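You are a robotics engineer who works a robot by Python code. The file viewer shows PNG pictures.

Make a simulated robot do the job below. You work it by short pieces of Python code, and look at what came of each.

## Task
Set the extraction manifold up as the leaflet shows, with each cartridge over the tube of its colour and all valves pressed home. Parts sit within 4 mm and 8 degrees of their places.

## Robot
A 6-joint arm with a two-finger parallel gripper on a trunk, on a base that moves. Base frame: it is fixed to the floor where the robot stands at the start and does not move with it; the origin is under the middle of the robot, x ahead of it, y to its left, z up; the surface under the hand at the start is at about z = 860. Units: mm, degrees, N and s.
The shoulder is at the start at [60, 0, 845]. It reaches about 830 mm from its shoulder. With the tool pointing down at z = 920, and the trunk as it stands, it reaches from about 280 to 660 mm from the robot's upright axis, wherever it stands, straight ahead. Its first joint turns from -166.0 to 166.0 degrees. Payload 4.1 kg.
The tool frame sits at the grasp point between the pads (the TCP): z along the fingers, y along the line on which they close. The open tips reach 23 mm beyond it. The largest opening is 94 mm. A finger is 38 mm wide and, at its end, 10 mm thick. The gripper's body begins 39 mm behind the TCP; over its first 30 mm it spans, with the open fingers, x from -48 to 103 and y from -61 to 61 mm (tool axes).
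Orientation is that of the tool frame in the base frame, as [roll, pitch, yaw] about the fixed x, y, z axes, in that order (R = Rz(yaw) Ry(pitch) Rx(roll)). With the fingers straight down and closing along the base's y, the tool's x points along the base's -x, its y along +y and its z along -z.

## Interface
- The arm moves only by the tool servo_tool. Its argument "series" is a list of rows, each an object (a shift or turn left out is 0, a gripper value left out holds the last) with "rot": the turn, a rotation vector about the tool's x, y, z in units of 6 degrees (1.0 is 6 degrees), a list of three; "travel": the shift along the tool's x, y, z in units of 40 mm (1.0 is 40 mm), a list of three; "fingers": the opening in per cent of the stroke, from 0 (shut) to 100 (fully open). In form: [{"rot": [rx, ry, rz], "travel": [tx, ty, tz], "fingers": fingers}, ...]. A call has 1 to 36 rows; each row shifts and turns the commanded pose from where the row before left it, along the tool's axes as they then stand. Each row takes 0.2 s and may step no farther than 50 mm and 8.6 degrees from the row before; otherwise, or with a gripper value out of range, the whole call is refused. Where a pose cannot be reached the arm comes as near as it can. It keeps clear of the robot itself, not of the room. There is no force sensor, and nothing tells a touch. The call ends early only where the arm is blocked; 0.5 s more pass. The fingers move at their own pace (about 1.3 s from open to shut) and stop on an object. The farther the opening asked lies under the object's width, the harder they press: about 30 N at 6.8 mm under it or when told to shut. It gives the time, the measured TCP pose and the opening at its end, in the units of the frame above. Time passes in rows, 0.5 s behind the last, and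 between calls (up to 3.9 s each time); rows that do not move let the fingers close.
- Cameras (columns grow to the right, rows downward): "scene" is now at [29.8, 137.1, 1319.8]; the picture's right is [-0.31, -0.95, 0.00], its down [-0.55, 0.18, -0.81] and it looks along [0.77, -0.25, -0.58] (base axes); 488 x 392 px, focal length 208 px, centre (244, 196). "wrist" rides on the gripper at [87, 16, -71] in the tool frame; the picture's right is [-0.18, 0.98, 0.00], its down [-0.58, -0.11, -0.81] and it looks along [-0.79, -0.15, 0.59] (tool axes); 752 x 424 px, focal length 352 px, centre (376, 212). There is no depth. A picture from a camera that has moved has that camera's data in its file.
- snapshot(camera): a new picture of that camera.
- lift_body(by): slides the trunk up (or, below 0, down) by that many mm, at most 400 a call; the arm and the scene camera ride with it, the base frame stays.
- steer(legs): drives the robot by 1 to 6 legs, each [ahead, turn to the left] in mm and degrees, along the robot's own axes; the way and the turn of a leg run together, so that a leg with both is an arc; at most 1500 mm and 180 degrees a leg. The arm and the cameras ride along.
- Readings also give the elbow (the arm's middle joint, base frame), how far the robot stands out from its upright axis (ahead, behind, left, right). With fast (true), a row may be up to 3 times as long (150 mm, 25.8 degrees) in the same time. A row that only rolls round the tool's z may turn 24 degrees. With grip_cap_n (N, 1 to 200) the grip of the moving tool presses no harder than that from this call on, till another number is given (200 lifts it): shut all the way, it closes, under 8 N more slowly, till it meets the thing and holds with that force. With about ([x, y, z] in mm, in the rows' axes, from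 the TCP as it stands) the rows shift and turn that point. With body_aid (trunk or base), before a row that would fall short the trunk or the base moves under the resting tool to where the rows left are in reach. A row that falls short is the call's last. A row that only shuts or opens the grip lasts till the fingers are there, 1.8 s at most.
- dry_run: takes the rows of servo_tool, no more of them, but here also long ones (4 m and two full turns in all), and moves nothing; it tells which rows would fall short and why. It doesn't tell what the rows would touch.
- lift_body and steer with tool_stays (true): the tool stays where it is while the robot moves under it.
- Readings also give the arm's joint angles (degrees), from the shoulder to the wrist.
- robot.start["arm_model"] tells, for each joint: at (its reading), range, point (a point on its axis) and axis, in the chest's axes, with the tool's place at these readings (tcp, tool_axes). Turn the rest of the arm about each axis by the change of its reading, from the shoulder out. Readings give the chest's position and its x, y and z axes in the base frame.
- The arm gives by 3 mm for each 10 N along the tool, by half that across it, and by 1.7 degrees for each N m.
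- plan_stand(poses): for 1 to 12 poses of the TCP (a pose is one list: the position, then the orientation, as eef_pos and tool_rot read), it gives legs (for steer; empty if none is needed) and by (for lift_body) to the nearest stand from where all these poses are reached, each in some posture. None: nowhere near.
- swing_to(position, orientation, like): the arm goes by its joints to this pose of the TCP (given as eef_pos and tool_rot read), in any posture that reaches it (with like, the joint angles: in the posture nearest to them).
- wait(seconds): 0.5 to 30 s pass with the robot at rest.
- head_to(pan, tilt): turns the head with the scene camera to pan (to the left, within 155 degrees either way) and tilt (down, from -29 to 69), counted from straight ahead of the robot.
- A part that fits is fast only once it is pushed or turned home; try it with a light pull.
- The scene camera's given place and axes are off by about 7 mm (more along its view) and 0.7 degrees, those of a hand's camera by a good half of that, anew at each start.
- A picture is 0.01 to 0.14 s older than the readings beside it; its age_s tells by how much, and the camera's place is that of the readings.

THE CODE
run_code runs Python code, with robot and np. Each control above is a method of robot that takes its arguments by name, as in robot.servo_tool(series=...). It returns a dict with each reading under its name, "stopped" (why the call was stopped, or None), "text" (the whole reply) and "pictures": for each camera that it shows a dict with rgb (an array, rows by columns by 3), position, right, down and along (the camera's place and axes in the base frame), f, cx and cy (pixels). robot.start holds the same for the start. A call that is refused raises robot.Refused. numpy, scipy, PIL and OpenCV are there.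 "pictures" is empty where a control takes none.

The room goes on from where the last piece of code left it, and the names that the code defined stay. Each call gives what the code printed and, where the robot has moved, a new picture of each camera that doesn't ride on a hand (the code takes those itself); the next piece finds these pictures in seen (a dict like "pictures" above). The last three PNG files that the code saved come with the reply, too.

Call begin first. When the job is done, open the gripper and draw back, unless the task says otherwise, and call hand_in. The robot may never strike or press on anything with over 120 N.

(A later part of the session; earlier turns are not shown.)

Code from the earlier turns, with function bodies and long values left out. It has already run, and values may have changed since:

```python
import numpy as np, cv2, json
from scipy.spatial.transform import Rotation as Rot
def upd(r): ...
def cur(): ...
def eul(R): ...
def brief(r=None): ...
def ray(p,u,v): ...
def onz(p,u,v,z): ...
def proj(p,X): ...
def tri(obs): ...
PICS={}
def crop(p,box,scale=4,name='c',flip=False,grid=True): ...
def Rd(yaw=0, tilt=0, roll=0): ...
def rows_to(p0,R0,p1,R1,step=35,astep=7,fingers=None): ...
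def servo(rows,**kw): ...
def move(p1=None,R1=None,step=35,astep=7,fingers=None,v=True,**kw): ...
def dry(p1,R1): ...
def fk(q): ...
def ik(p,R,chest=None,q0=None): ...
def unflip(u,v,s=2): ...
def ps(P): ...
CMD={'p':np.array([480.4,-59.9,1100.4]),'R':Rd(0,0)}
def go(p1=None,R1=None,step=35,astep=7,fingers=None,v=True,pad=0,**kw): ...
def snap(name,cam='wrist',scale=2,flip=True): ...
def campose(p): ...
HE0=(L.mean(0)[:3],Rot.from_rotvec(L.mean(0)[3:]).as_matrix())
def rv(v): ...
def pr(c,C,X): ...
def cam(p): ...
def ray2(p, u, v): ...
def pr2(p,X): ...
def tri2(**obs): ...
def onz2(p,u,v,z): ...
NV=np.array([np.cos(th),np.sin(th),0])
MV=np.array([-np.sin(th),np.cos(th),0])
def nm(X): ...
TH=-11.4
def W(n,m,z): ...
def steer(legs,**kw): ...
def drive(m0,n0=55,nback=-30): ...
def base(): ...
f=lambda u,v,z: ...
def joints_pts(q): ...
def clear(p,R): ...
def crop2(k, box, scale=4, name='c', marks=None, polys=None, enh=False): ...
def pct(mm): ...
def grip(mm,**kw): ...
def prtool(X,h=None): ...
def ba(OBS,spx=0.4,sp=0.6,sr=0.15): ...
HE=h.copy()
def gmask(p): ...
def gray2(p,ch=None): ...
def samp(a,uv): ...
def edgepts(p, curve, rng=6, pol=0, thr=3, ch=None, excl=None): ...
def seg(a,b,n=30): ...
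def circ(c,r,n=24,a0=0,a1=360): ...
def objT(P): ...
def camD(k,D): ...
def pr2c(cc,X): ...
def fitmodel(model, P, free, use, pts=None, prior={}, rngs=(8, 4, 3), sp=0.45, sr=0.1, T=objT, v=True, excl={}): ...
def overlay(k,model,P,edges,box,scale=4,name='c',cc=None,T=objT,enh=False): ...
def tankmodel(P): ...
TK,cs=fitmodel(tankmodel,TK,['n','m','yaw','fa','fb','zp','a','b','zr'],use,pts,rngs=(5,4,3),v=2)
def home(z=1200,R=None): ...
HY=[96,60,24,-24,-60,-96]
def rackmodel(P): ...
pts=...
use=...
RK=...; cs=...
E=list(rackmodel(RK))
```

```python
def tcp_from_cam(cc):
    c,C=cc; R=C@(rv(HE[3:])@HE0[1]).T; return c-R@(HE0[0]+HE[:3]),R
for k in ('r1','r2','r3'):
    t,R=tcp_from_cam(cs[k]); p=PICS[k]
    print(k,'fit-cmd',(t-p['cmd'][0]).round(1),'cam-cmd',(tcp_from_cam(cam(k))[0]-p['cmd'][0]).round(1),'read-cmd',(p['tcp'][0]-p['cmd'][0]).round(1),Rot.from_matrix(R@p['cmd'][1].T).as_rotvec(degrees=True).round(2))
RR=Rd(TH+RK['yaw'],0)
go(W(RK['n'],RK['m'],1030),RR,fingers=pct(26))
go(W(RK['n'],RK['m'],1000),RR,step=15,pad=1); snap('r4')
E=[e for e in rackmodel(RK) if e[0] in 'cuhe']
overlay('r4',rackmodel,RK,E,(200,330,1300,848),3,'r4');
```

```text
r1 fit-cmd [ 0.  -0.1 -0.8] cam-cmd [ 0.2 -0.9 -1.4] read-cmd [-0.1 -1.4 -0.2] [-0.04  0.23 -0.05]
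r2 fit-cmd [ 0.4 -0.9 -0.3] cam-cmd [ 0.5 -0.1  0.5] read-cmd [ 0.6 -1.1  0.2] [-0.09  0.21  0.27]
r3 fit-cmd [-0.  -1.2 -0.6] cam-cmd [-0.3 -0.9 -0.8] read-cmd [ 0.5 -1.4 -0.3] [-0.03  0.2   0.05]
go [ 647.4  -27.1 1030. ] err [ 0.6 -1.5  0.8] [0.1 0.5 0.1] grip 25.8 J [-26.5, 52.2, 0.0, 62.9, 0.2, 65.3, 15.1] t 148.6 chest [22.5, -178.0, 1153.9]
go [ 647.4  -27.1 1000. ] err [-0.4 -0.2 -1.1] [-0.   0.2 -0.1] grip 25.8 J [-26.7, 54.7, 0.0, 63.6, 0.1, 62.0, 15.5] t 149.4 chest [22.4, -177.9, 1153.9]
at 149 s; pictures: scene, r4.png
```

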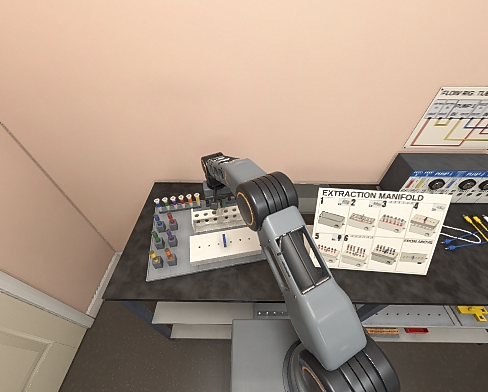

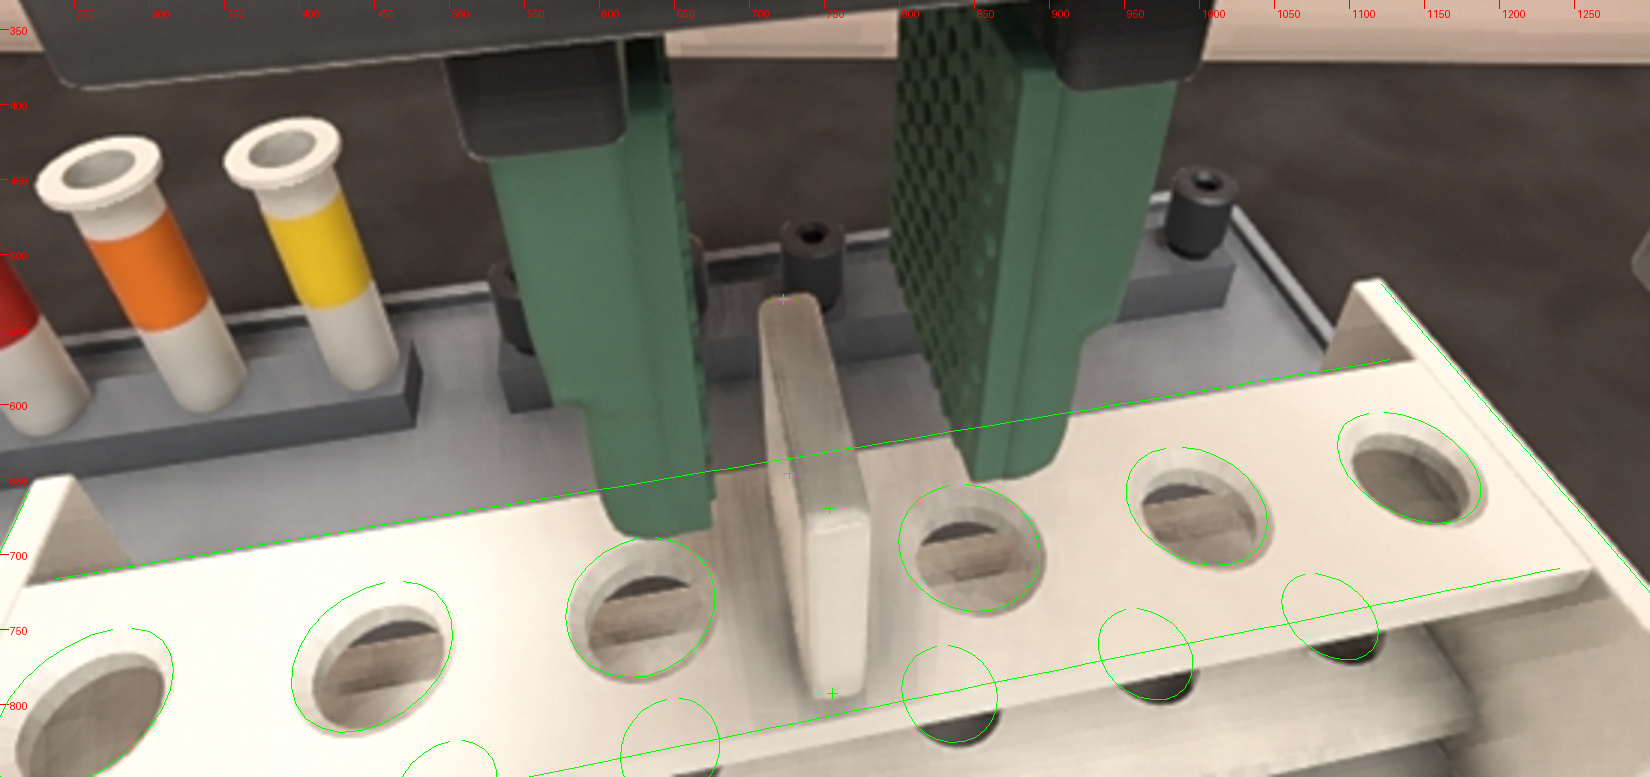

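```python
RES=[]
def note_res():
    p,R=cur(); RES.append(np.r_[p-CMD['p'],Rot.from_matrix(R@CMD['R'].T).as_rotvec(degrees=True)])
def resync(v=True):
    if not RES: return
    m=np.mean(RES,0)*len(RES)/(len(RES)+0.3); CMD['p']=CMD['p']+m[:3]; CMD['R']=rv(m[3:])@CMD['R']
    if v: print('resync',len(RES),m.round(2))
    RES.clear()
CMD['p']=CMD['p']+np.array([0.15,-0.8,-0.5]); CMD['R']=rv([-0.04,0.22,0.05])@CMD['R']
go(W(RK['n'],RK['m'],961),RR,step=12,pad=1)
grip(0)
snap('r5')
go(W(RK['n'],RK['m'],975),RR,step=4,pad=1)
go(W(RK['n'],RK['m'],1085),RR,step=15,pad=2); snap('r6')
```

```text
go [647.4 -27.1 961. ] err [1.2 0.4 0.9] [-0.1 -0.2 -0.1] grip 25.8 J [-26.8, 58.2, 0.0, 63.9, -0.1, 57.8, 15.7] t 150.6 chest [22.6, -177.9, 1153.9]
grip 8.0 [646.2, -26.7, 962.3]
go [647.4 -27.1 975. ] err [ 0.1 -0.5  0.9] [-0.1 -0.2 -0.1] grip 7.9 J [-26.8, 56.6, 0.0, 64.4, -0.1, 58.9, 15.7] t 152.7 chest [22.6, -178.0, 1153.9]
go [ 647.4  -27.1 1085. ] err [-0.6  0.4  0.7] [-0.1 -0.2 -0.1] grip 7.9 J [-26.8, 48.2, 0.0, 60.1, -0.1, 71.5, 15.8] t 154.7 chest [22.7, -177.9, 1153.9]
at 155 s; pictures: scene, r5.png, r6.png
```

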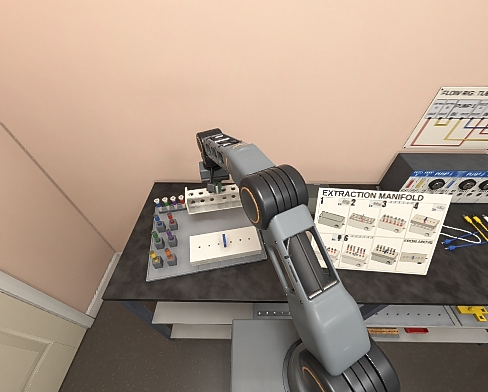

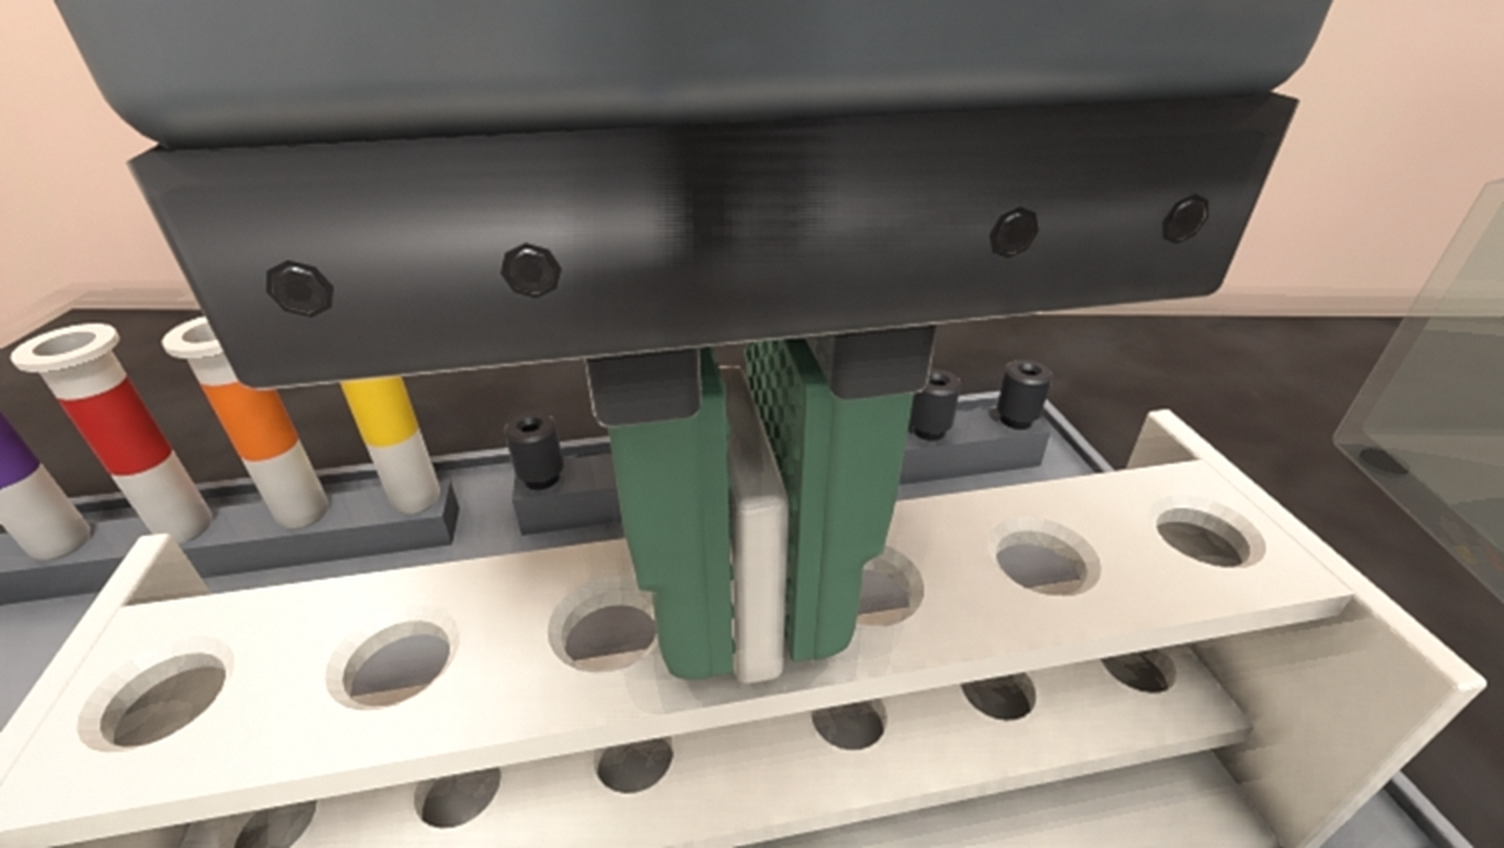

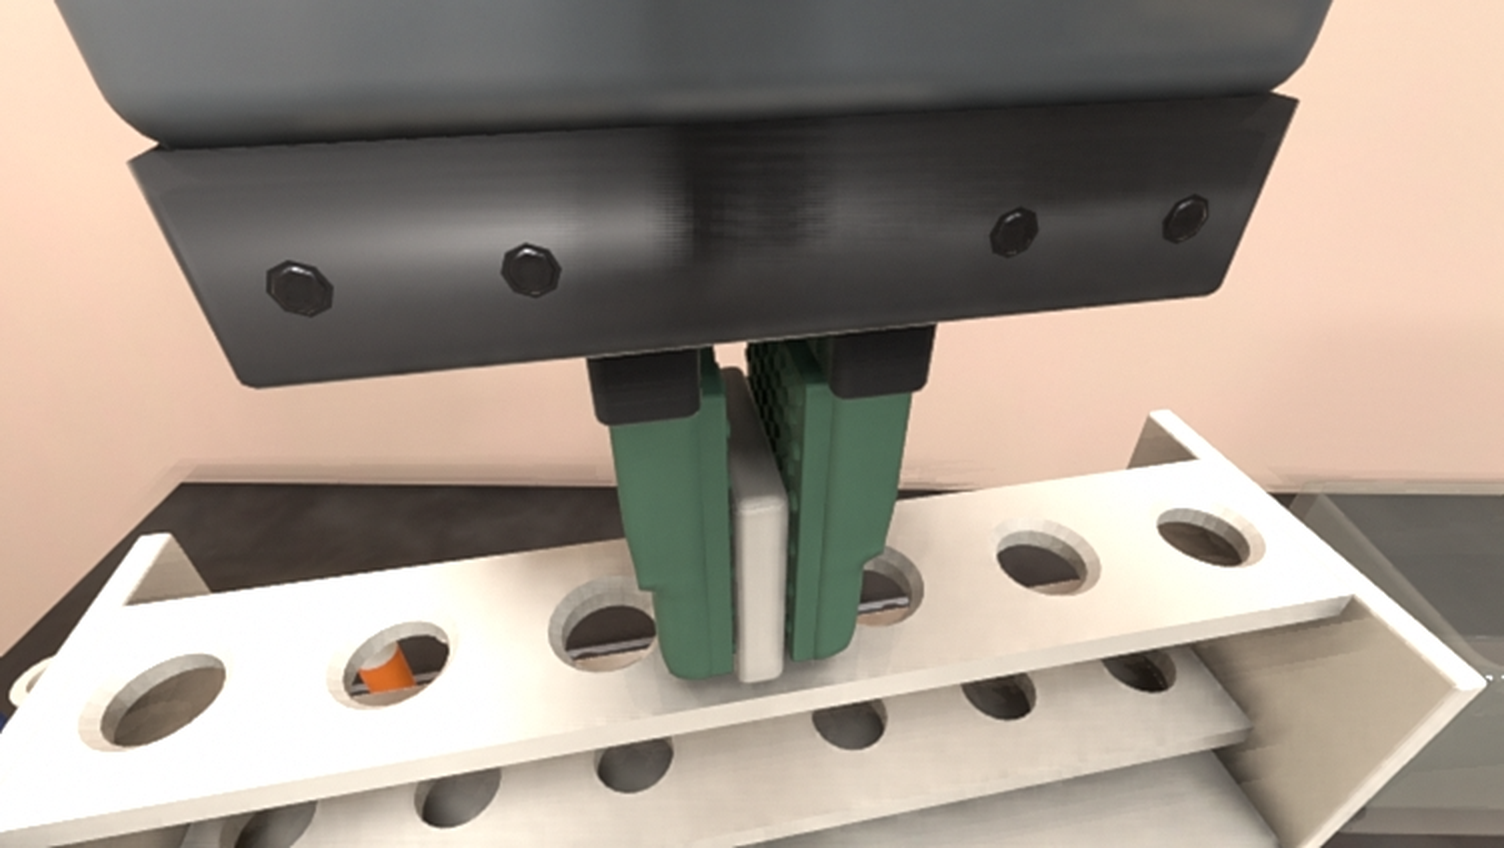

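```python
def fit_in_hand(model,P,k,use,pts=None,rngs=(8,4,3),v=True):
    # 6-DoF pose of the object in the tool frame; starts from world pose P at picture k's grip pose
    pass
P=dict(RK); P.update(dx=0,dy=0,dz=0,rx=0,ry=0,rz=0)
t0,R0=objT(RK); tg,Rg=W(RK['n'],RK['m'],961),RR
def mkT(k,tl,Rl):
    tc,Rc=tcp_from_cam(cam(k))
    def T(P):
        dR=rv([P['rx'],P['ry'],P['rz']]); return tc+Rc@(dR@tl+np.array([P['dx'],P['dy'],P['dz']])), Rc@dR@Rl
    return T
tl,Rl=Rg.T@(t0-tg),Rg.T@R0
use={'r6':['cU1','cU2','cU3','cU5','cU6','cM3','uB','eR','eL']}
P,_=fitmodel(rackmodel,P,['dx','dy','dz','rx','ry','rz'],use,{'r6':dict(toFR=(1486,681),toBR=(1168,409),tiBR=(1149,412),toBL=(139,536),tiBL=(167,533))},T=mkT('r6',tl,Rl),sp=.001,sr=.001,v=2)
RT_=Rd(TH+TK['yaw'],0)
go(W(700,0,1085),RT_,step=20); note_res()
go(W(720,-70,1085),RT_,step=20,pad=1); note_res(); snap('r7')
E=['oB','oF','oL','oR','pBR','pFR','pBL','pFL']
overlay('r7',tankmodel,TK,E,(800,300,1504,848),4,'r7');
```

```text
dx=-0.45(0.06) dy=0.10(0.08) dz=-0.12(0.04) rx=-0.11(0.04) ry=0.12(0.09) rz=0.05(0.03)
[('r6', 'cU1', 13, -0.3, 1.1), ('r6', 'cU2', 12, -0.5, 1.0), ('r6', 'cU3', 14, 0.4, 0.8), ('r6', 'cU5', 19, -0.1, 0.7), ('r6', 'cU6', 15, -0.3, 0.9), ('r6', 'cM3', 18, 0.6, 1.0), ('r6', 'uB', 41, -0.2, 0.4), ('r6', 'eR', 30, 0.5, 0.1), ('r6', 'eL', 16, -0.2, 0.2), ('r6', 'toFR', [0.3, -0.5]), ('r6', 'toBR', [0.7, 0.7]), ('r6', 'tiBR', [0.7, 0.1]), ('r6', 'toBL', [0.9, 0.9]), ('r6', 'tiBL', [2.2, 0.3])]
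{'r6': [-0.0, 0.0, 0.0, -0.0, -0.0, 0.0]}
go [ 686.2 -138.4 1085. ] err [-0.4  0.3 -0.2] [-0.1 -0.4 -0. ] grip 7.9 J [-15.5, 52.6, 0.0, 52.3, 0.0, 74.7, 16.3] t 156.4 chest [22.6, -177.9, 1153.9]
go [ 692.  -210.9 1085. ] err [-0.2 -0.5  0.3] [-0.2 -0.4  0.1] grip 7.9 J [-8.7, 53.5, 0.0, 50.7, 0.0, 75.3, 9.5] t 157.8 chest [22.5, -178.1, 1153.9]
at 158 s; pictures: scene, r7.png
```

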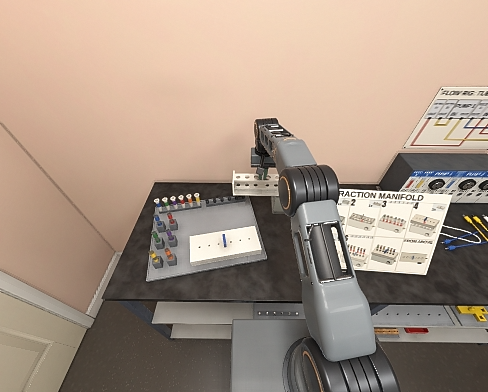

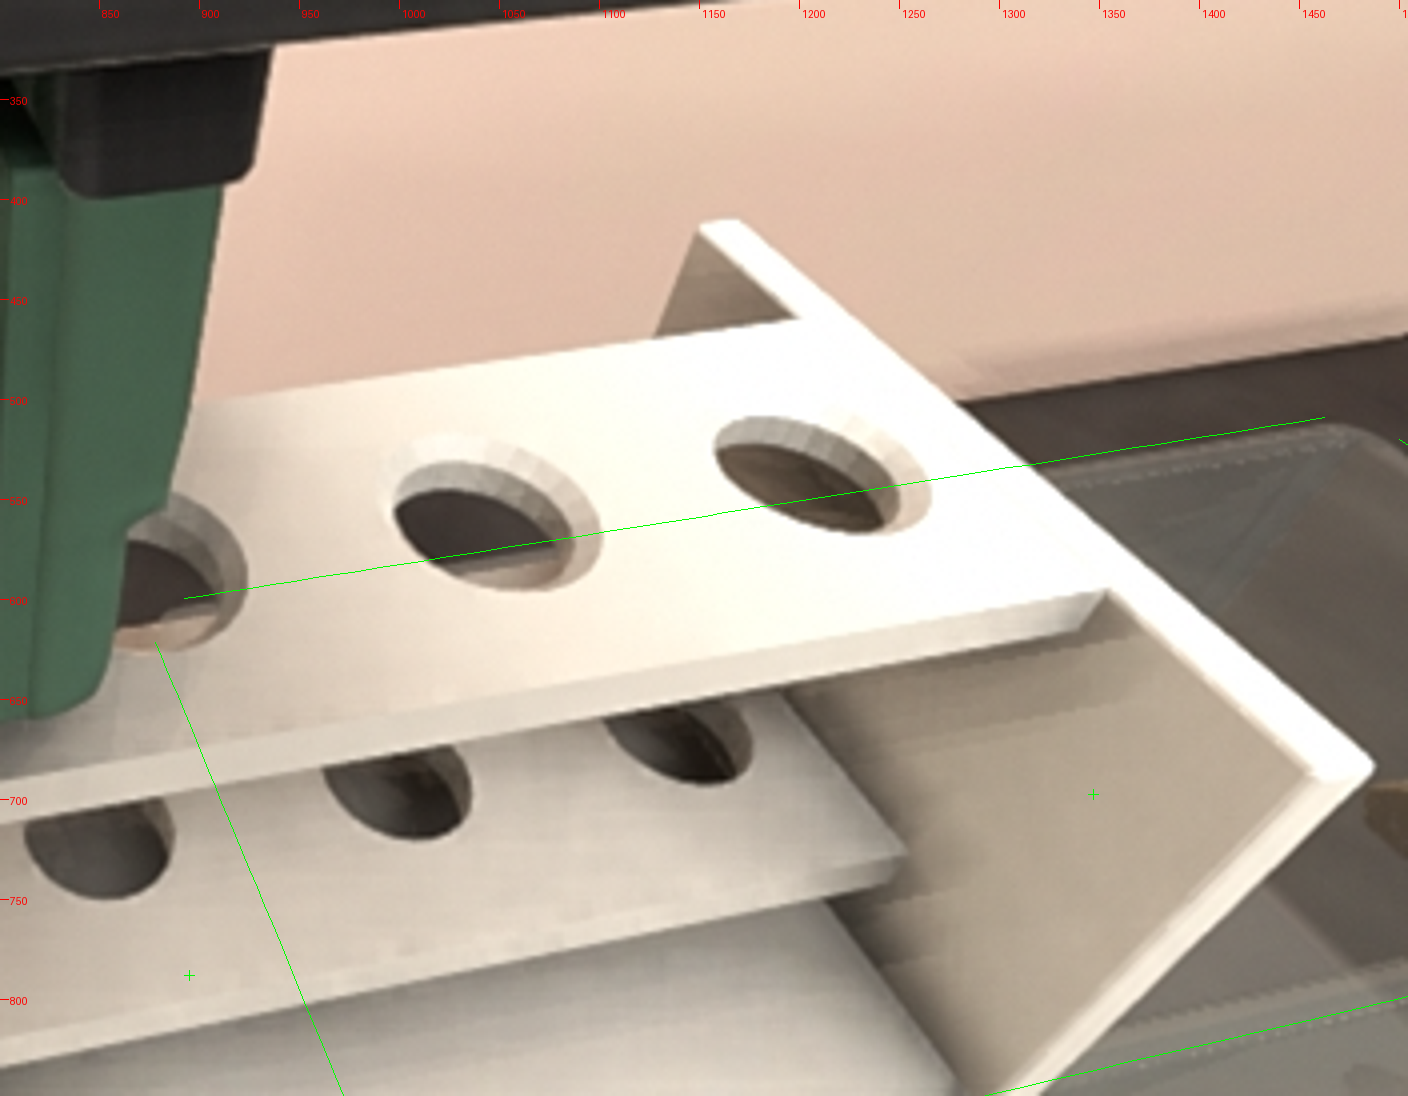

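```python
def descend(z1,step=3,thr=2.6,v=True,R=None):
    log=[]; z=CMD['p'][2]; hit=False
    while z>z1+1e-6:
        z=max(z1,z-step); p=CMD['p'].copy(); p[2]=z
        r=go(p,R,step=max(2,step/2),v=False); pp,RR_=cur(); e=pp-p
        log.append((round(z,1),*(np.array([e@NV,e@MV,e[2]]).round(1).tolist())))
        if e[2]>thr or r['stopped']: hit=True; break
    if v: print('descend','HIT' if hit else 'ok',' '.join('%.1f:(%.1f,%.1f,%.1f)'%l for l in log))
    return hit
go(W(735.4,-251.1,1085),RT_,step=20,pad=1); note_res()
go(W(735.4,-251.1,1072),RT_,step=10,pad=1); note_res()
resync(); go(W(735.4,-251.1,1070),RT_)
hit=descend(1046,3)
snap('r8')
```

```text
go [ 671.3 -391.5 1085. ] err [ 1.  -2.8 -0.4] [-0.2 -0.4  0.1] grip 7.9 J [8.3, 58.4, 0.0, 41.9, 0.1, 79.3, -7.6] t 160.4 chest [22.7, -178.3, 1153.9]
go [ 671.3 -391.5 1072. ] err [-0.6 -0.5 -0.5] [-0.2 -0.4  0.1] grip 7.9 J [8.3, 58.6, 0.0, 43.5, 0.1, 77.4, -7.6] t 161.1 chest [22.7, -178.1, 1153.9]
resync 4 [-0.02 -0.81 -0.19 -0.14 -0.35  0.05]
go [ 671.3 -391.5 1070. ] err [0.6 0.7 1.3] [-0.1  0.   0.1] grip 7.9 J [8.1, 59.3, 0.0, 42.6, 0.0, 78.2, -7.4] t 161.7 chest [22.4, -178.1, 1153.9]
descend ok 1067.0:(-0.2,-0.2,0.1) 1064.0:(1.1,1.2,-0.2) 1061.0:(1.3,0.6,-1.3) 1058.0:(0.4,0.3,-1.0) 1055.0:(0.4,0.8,0.4) 1052.0:(-0.8,1.9,0.1) 1049.0:(-0.1,0.6,-0.8) 1046.0:(-0.5,1.0,-0.4)
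at 167 s; pictures: scene, r8.png
```

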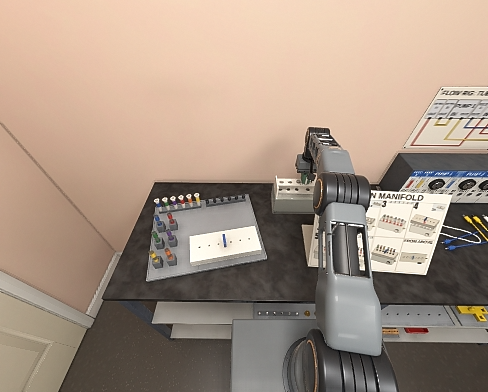

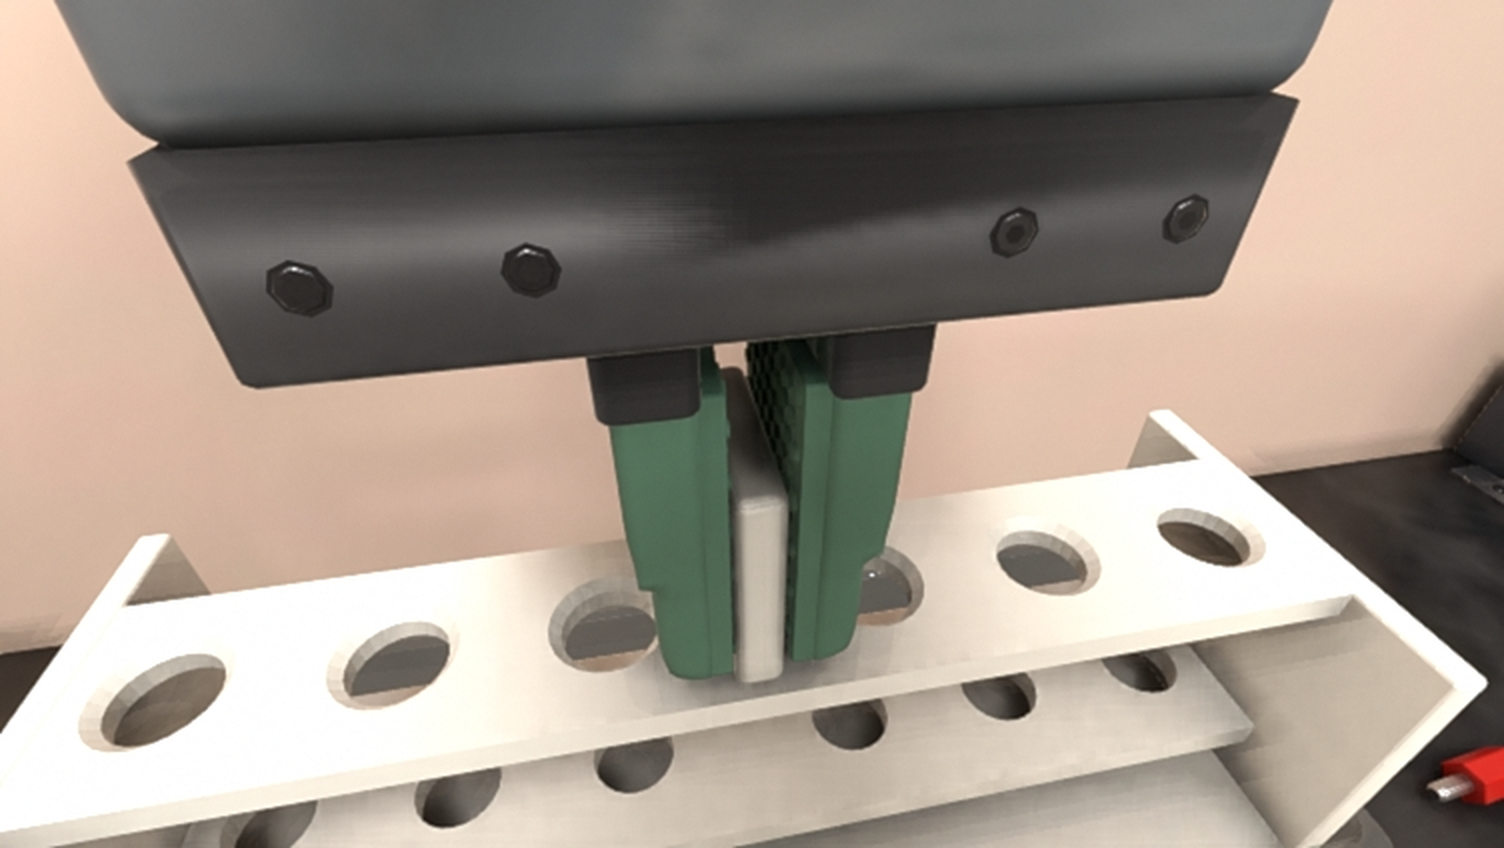

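```python
CMD['p']=CMD['p']+0.7*MV
go(W(735.4,-251.1,1040),RT_,v=False)
hit=descend(976,10)
snap('r9')
if not hit: hit=descend(957,2)
snap('r10')
```

```text
descend ok 1030.0:(-0.3,1.3,-0.7) 1020.0:(-1.2,-0.2,-0.3) 1010.0:(-0.9,-0.7,0.4) 1000.0:(-0.4,-0.9,0.0) 990.0:(-0.1,-0.5,0.2) 980.0:(0.9,0.2,0.5) 976.0:(-0.0,1.2,-0.4)
descend HIT 974.0:(0.5,0.6,1.5) 972.0:(-0.4,1.0,0.1) 970.0:(-1.1,0.9,-0.3) 968.0:(-2.0,0.4,-0.7) 966.0:(-0.7,-0.7,-0.9) 964.0:(-0.7,-0.7,1.0) 962.0:(-1.0,-0.6,2.9)
at 176 s; pictures: scene, r9.png, r10.png
```

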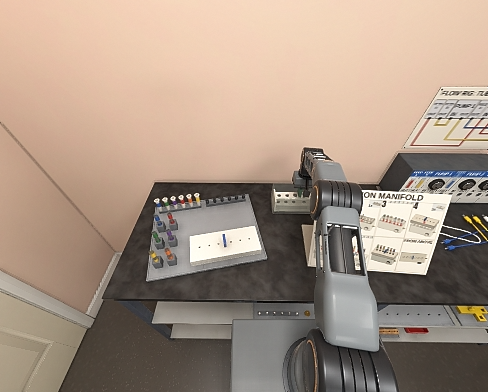

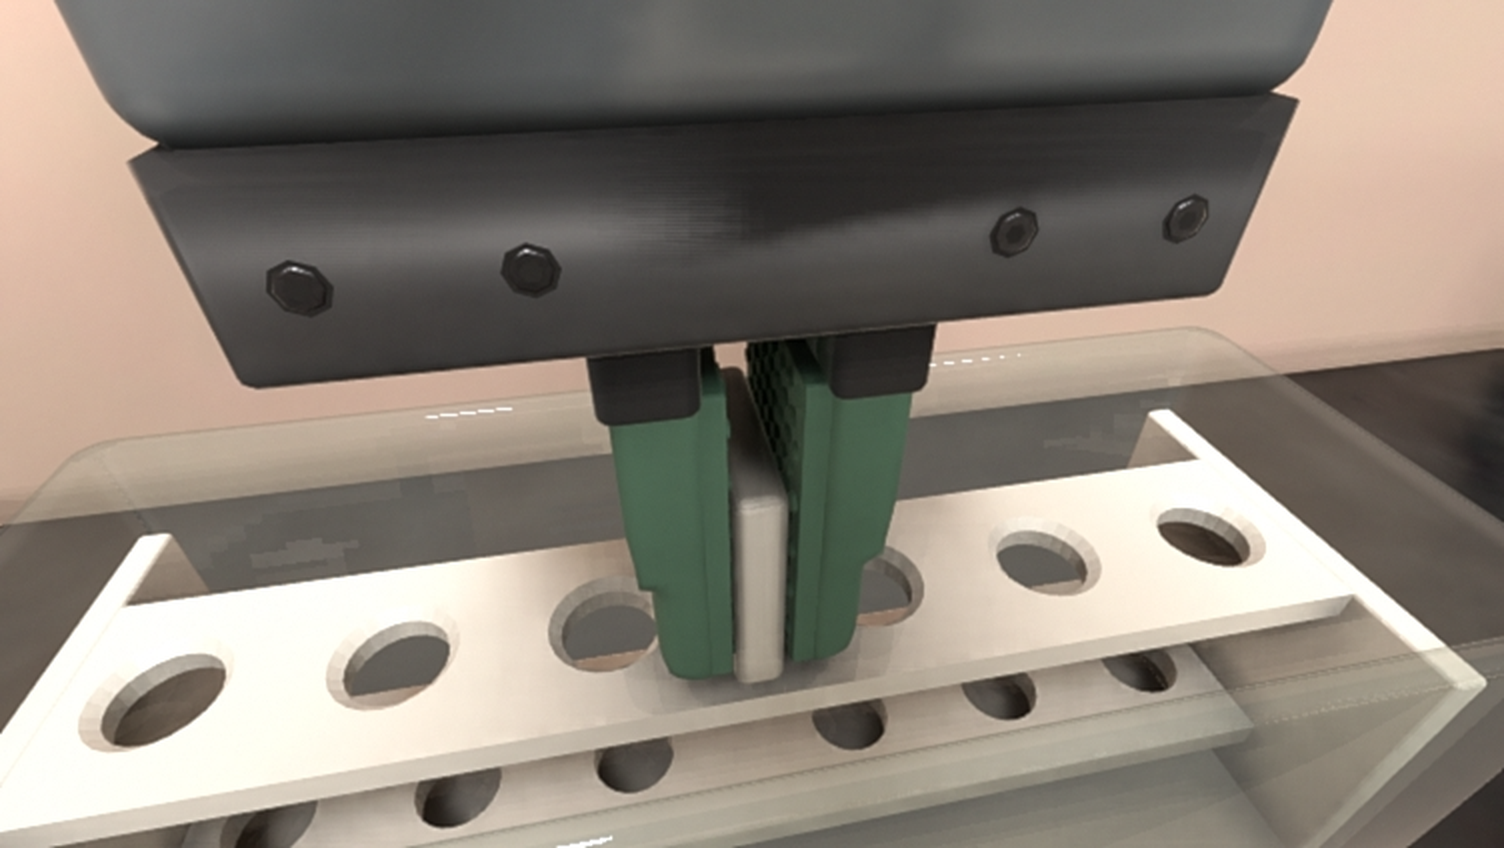

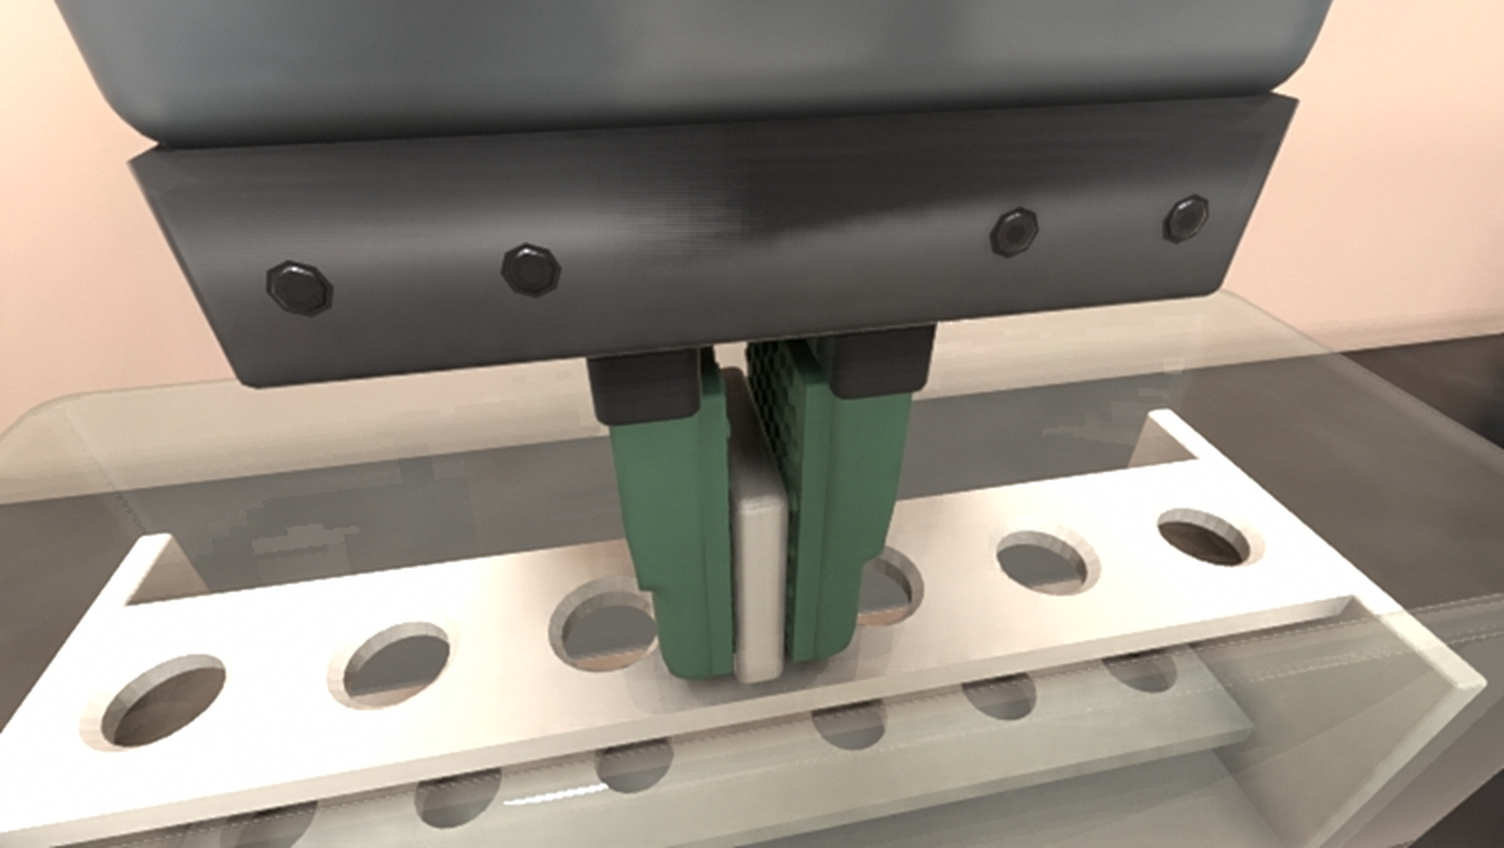

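```python
descend(960.5,2,thr=9)
p=CMD['p'].copy(); p[2]=964.3; go(p,step=2)
grip(24)
p[2]=1030; go(p,step=15)
go(W(725,-240,1050),Rd(TH-45,0))
RL=Rd(TH+TK['yaw']-90,0)
go(W(733,-240,1030),RL,fingers=pct(60),pad=1); snap('k1')
go(W(733,-160,1030),RL,pad=1); snap('k2')
```

```text
descend ok 960.5:(-1.0,-0.6,4.4)
go [ 671.3 -391.5  964.3] err [-1.  -0.4  0.6] [-0.  -0.1 -0. ] grip 7.9 J [8.2, 66.2, 0.0, 47.8, 0.0, 65.9, -7.5] t 177.3 chest [23.0, -177.5, 1151.5]
grip 23.8 [670.7, -390.9, 963.6]
go [ 671.3 -391.5 1030. ] err [-1.1 -1.3  0.5] [-0.1  0.2  0.1] grip 23.8 J [8.2, 61.5, 0.0, 45.4, 0.0, 73.4, -7.5] t 179.5 chest [22.0, -177.5, 1152.2]
go [ 663.3 -378.6 1050. ] err [-1.2 -0.9 -0.6] [ 0.1  0.3 -0.3] grip 23.8 J [7.3, 56.6, 0.0, 51.2, 0.1, 72.5, 38.5] t 181.3 chest [21.9, -177.5, 1152.2]
go [ 671.1 -380.1 1030. ] err [ 0.7  2.3 -0.7] [ 0.3  0.3 -0.1] grip 59.6 J [7.2, 60.3, 0.0, 47.8, 0.3, 72.2, 83.7] t 183.1 chest [22.0, -177.6, 1152.2]
go [ 686.9 -301.7 1030. ] err [-0.3  2.5  0.9] [ 0.2  0.2 -0. ] grip 59.6 J [-0.4, 58.9, 0.0, 50.3, 0.3, 71.0, 91.1] t 184.2 chest [21.8, -177.9, 1152.2]
at 184 s; pictures: scene, k1.png, k2.png
```

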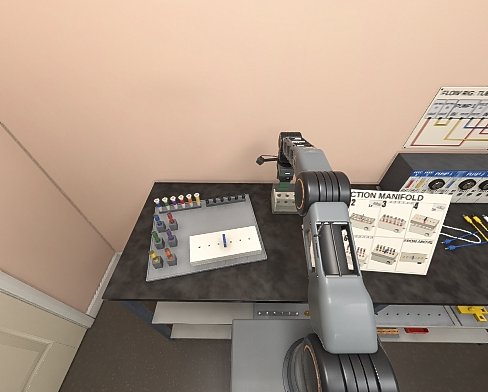

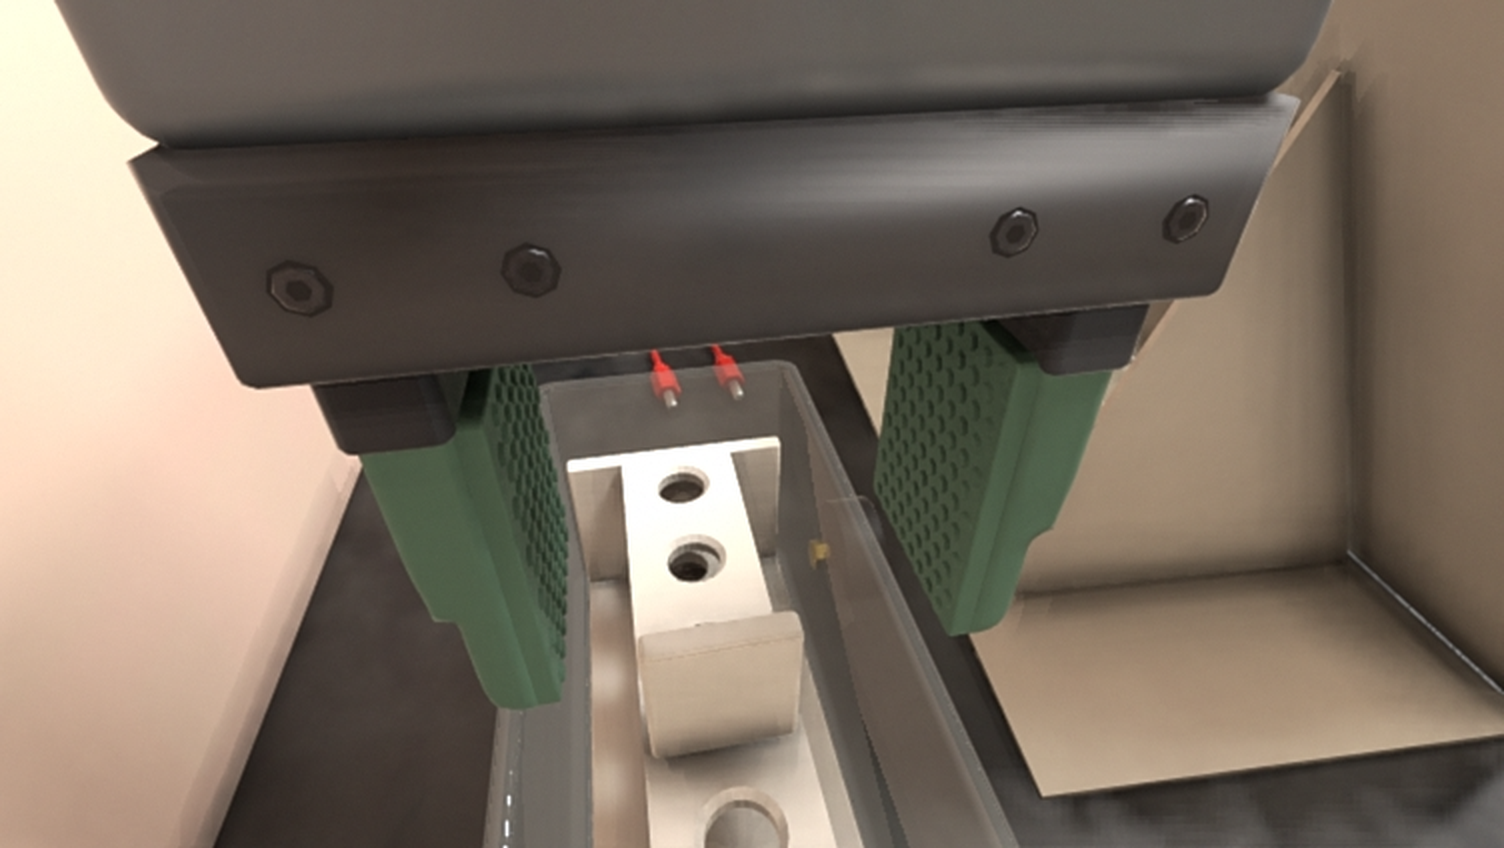

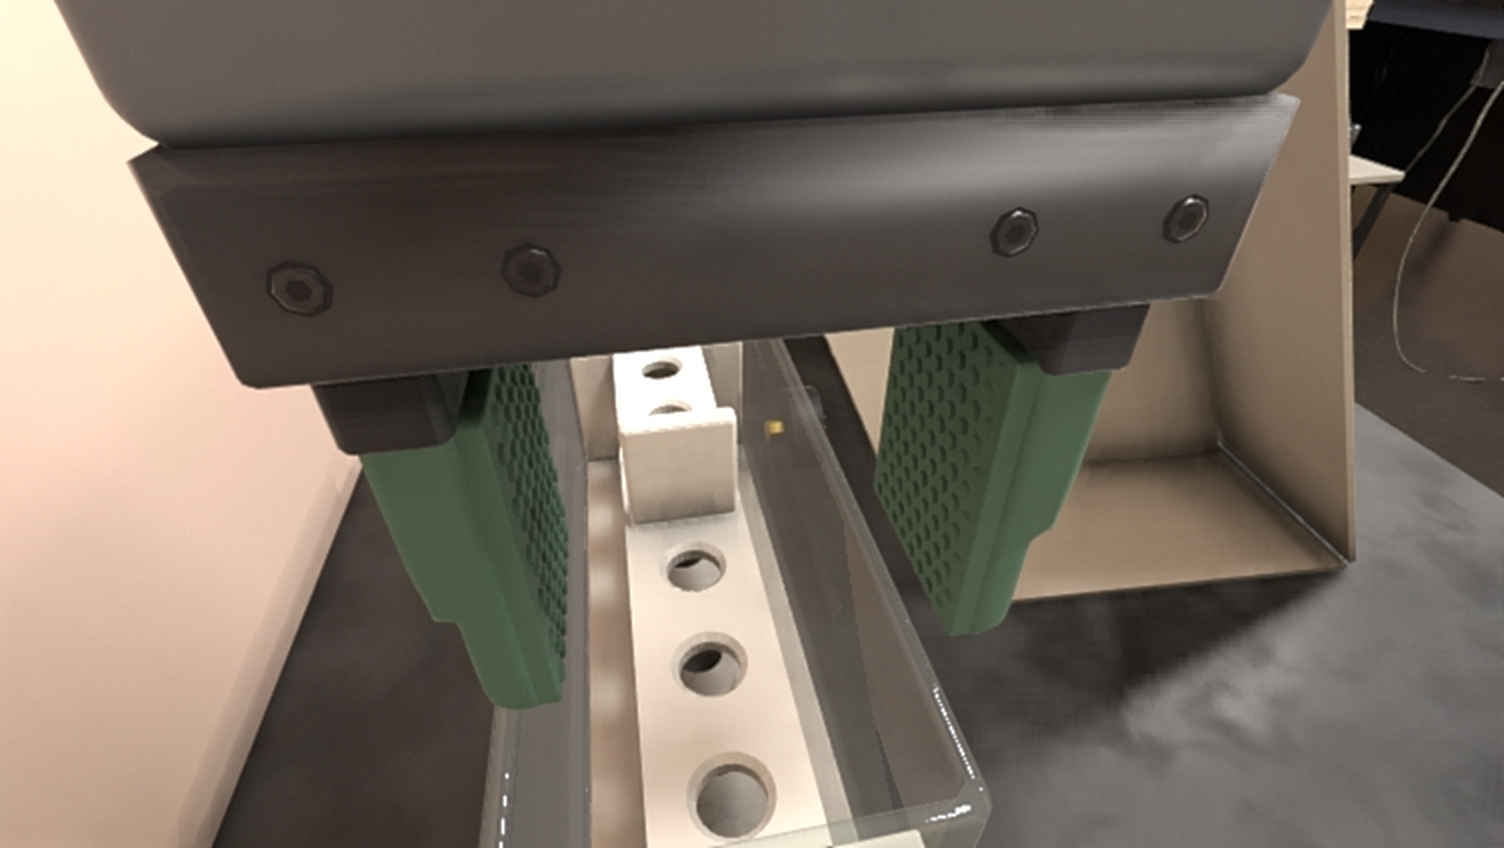

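```python
RK2=dict(RK); RK2.update(n=735.8,m=-251,yaw=-0.2,z0=871.5)
use={'k1':['cU3','cU5','cU6','uB','eR'],'k2':['cU1','cU2','cU3','uB']}
RK2,cs=fitmodel(rackmodel,RK2,['n','m','yaw','z0'],use,{},rngs=(10,5,3),v=2)
for k in cs: print(k,(tcp_from_cam(cs[k])[0]-PICS[k]['cmd'][0]).round(1))
go(W(700,-100,1110),Rd(TH-45,0),v=False)
go(W(520,-60,1170),Rd(TH,0),v=False)
home()
drive(150,n0=58)
upd(robot.head_to(pan=10,tilt=50))
go([440,200,1040],Rd(0,0),fingers=100,pad=1); snap('e1')
```

```text
n=734.44(0.44) m=-250.57(0.38) yaw=-0.04(0.10) z0=872.23(0.49)
[('k1', 'cU3', 11, 0.2, 0.3), ('k1', 'cU5', 19, -0.6, 0.9), ('k1', 'cU6', 15, -0.7, 0.7), ('k1', 'uB', 35, 0.1, 0.5), ('k1', 'eR', 30, 0.4, 0.2), ('k2', 'cU1', 20, 0.4, 0.3), ('k2', 'cU2', 22, 0.1, 0.8), ('k2', 'cU3', 21, 0.2, 0.7), ('k2', 'uB', 56, -0.1, 0.4)]
{'k1': [-0.05, 0.05, 0.14, -0.0, 0.04, -0.06], 'k2': [0.05, -0.05, -0.14, -0.01, -0.0, 0.07]}
k1 [-0.7  1.7 -0.8]
k2 [-1.3  2.7 -0.7]
steer [[-86.8, 0.0], [0.0, 89.4], [320.5, 0.0], [0.0, -90.0]] -> [-32.9 151.3 -11.6] t 199.5 stop None
steer [[90.9, 0.0]] -> [ 56.5 151.2 -11.6] t 200.9 stop None
go [ 440.  200. 1040.] err [-1.2 -0.4  2. ] [ 0.1  0.1 -0.1] grip 93.7 J [-25.8, 5.9, 0.0, 136.0, 0.2, 38.2, 14.0] t 204.1 chest [85.7, 136.6, 1154.3]
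at 204 s; pictures: scene, e1.png
```

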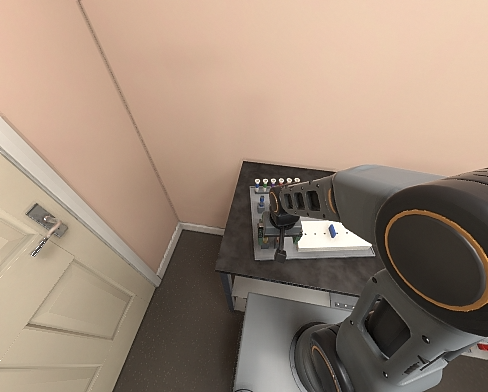

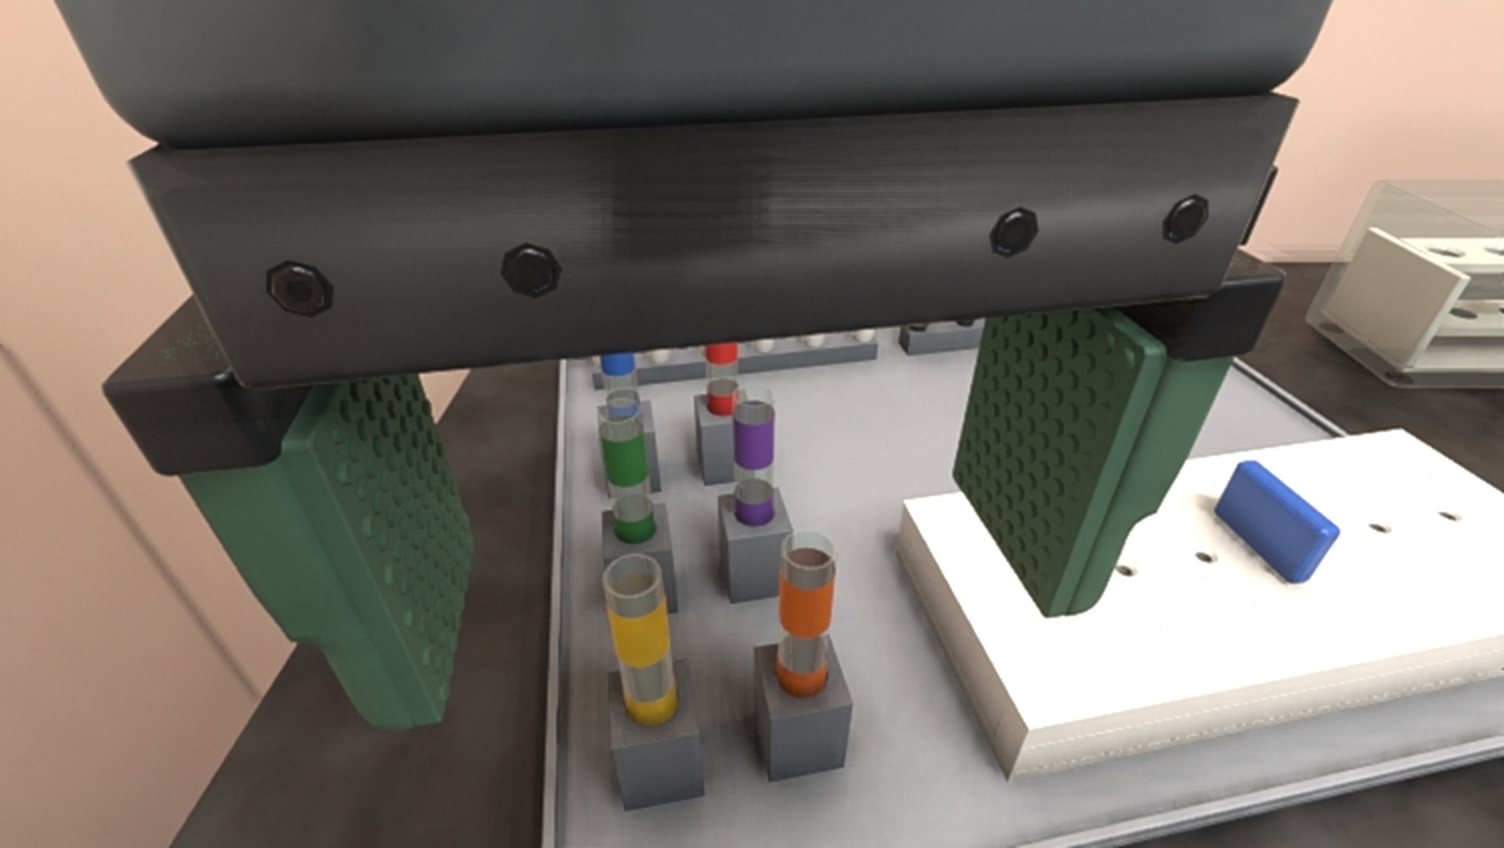

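```python
print(ik([540,120,1040],Rd(70,0)),ik([540,280,1040],Rd(-70,0)))
go([540,120,1050],Rd(70,0),pad=1); snap('e2')
go([540,270,1050],Rd(-70,0),pad=1); snap('e3')
```

```text
(array([-11. ,  19.4, 117.2,   0. ,  43.4, -70.7]), np.float64(0.0)) (array([-33.1,  23.6, 110.6,   0. ,  45.8,  91.5]), np.float64(0.0))
go [ 540.  120. 1050.] err [-1.2  0.2 -0.1] [-0.2 -0.2  0.2] grip 93.7 J [-11.0, 17.9, 0.0, 117.1, -0.2, 44.8, -70.7] t 206.8 chest [85.6, 136.6, 1154.3]
go [ 540.  270. 1050.] err [-2.4 -0.1  0.4] [-0.1 -0.  -0.3] grip 93.7 J [-32.0, 21.6, 0.0, 111.3, -0.1, 47.1, 90.7] t 211.4 chest [85.8, 136.7, 1154.3]
at 211 s; pictures: scene, e2.png, e3.png
```

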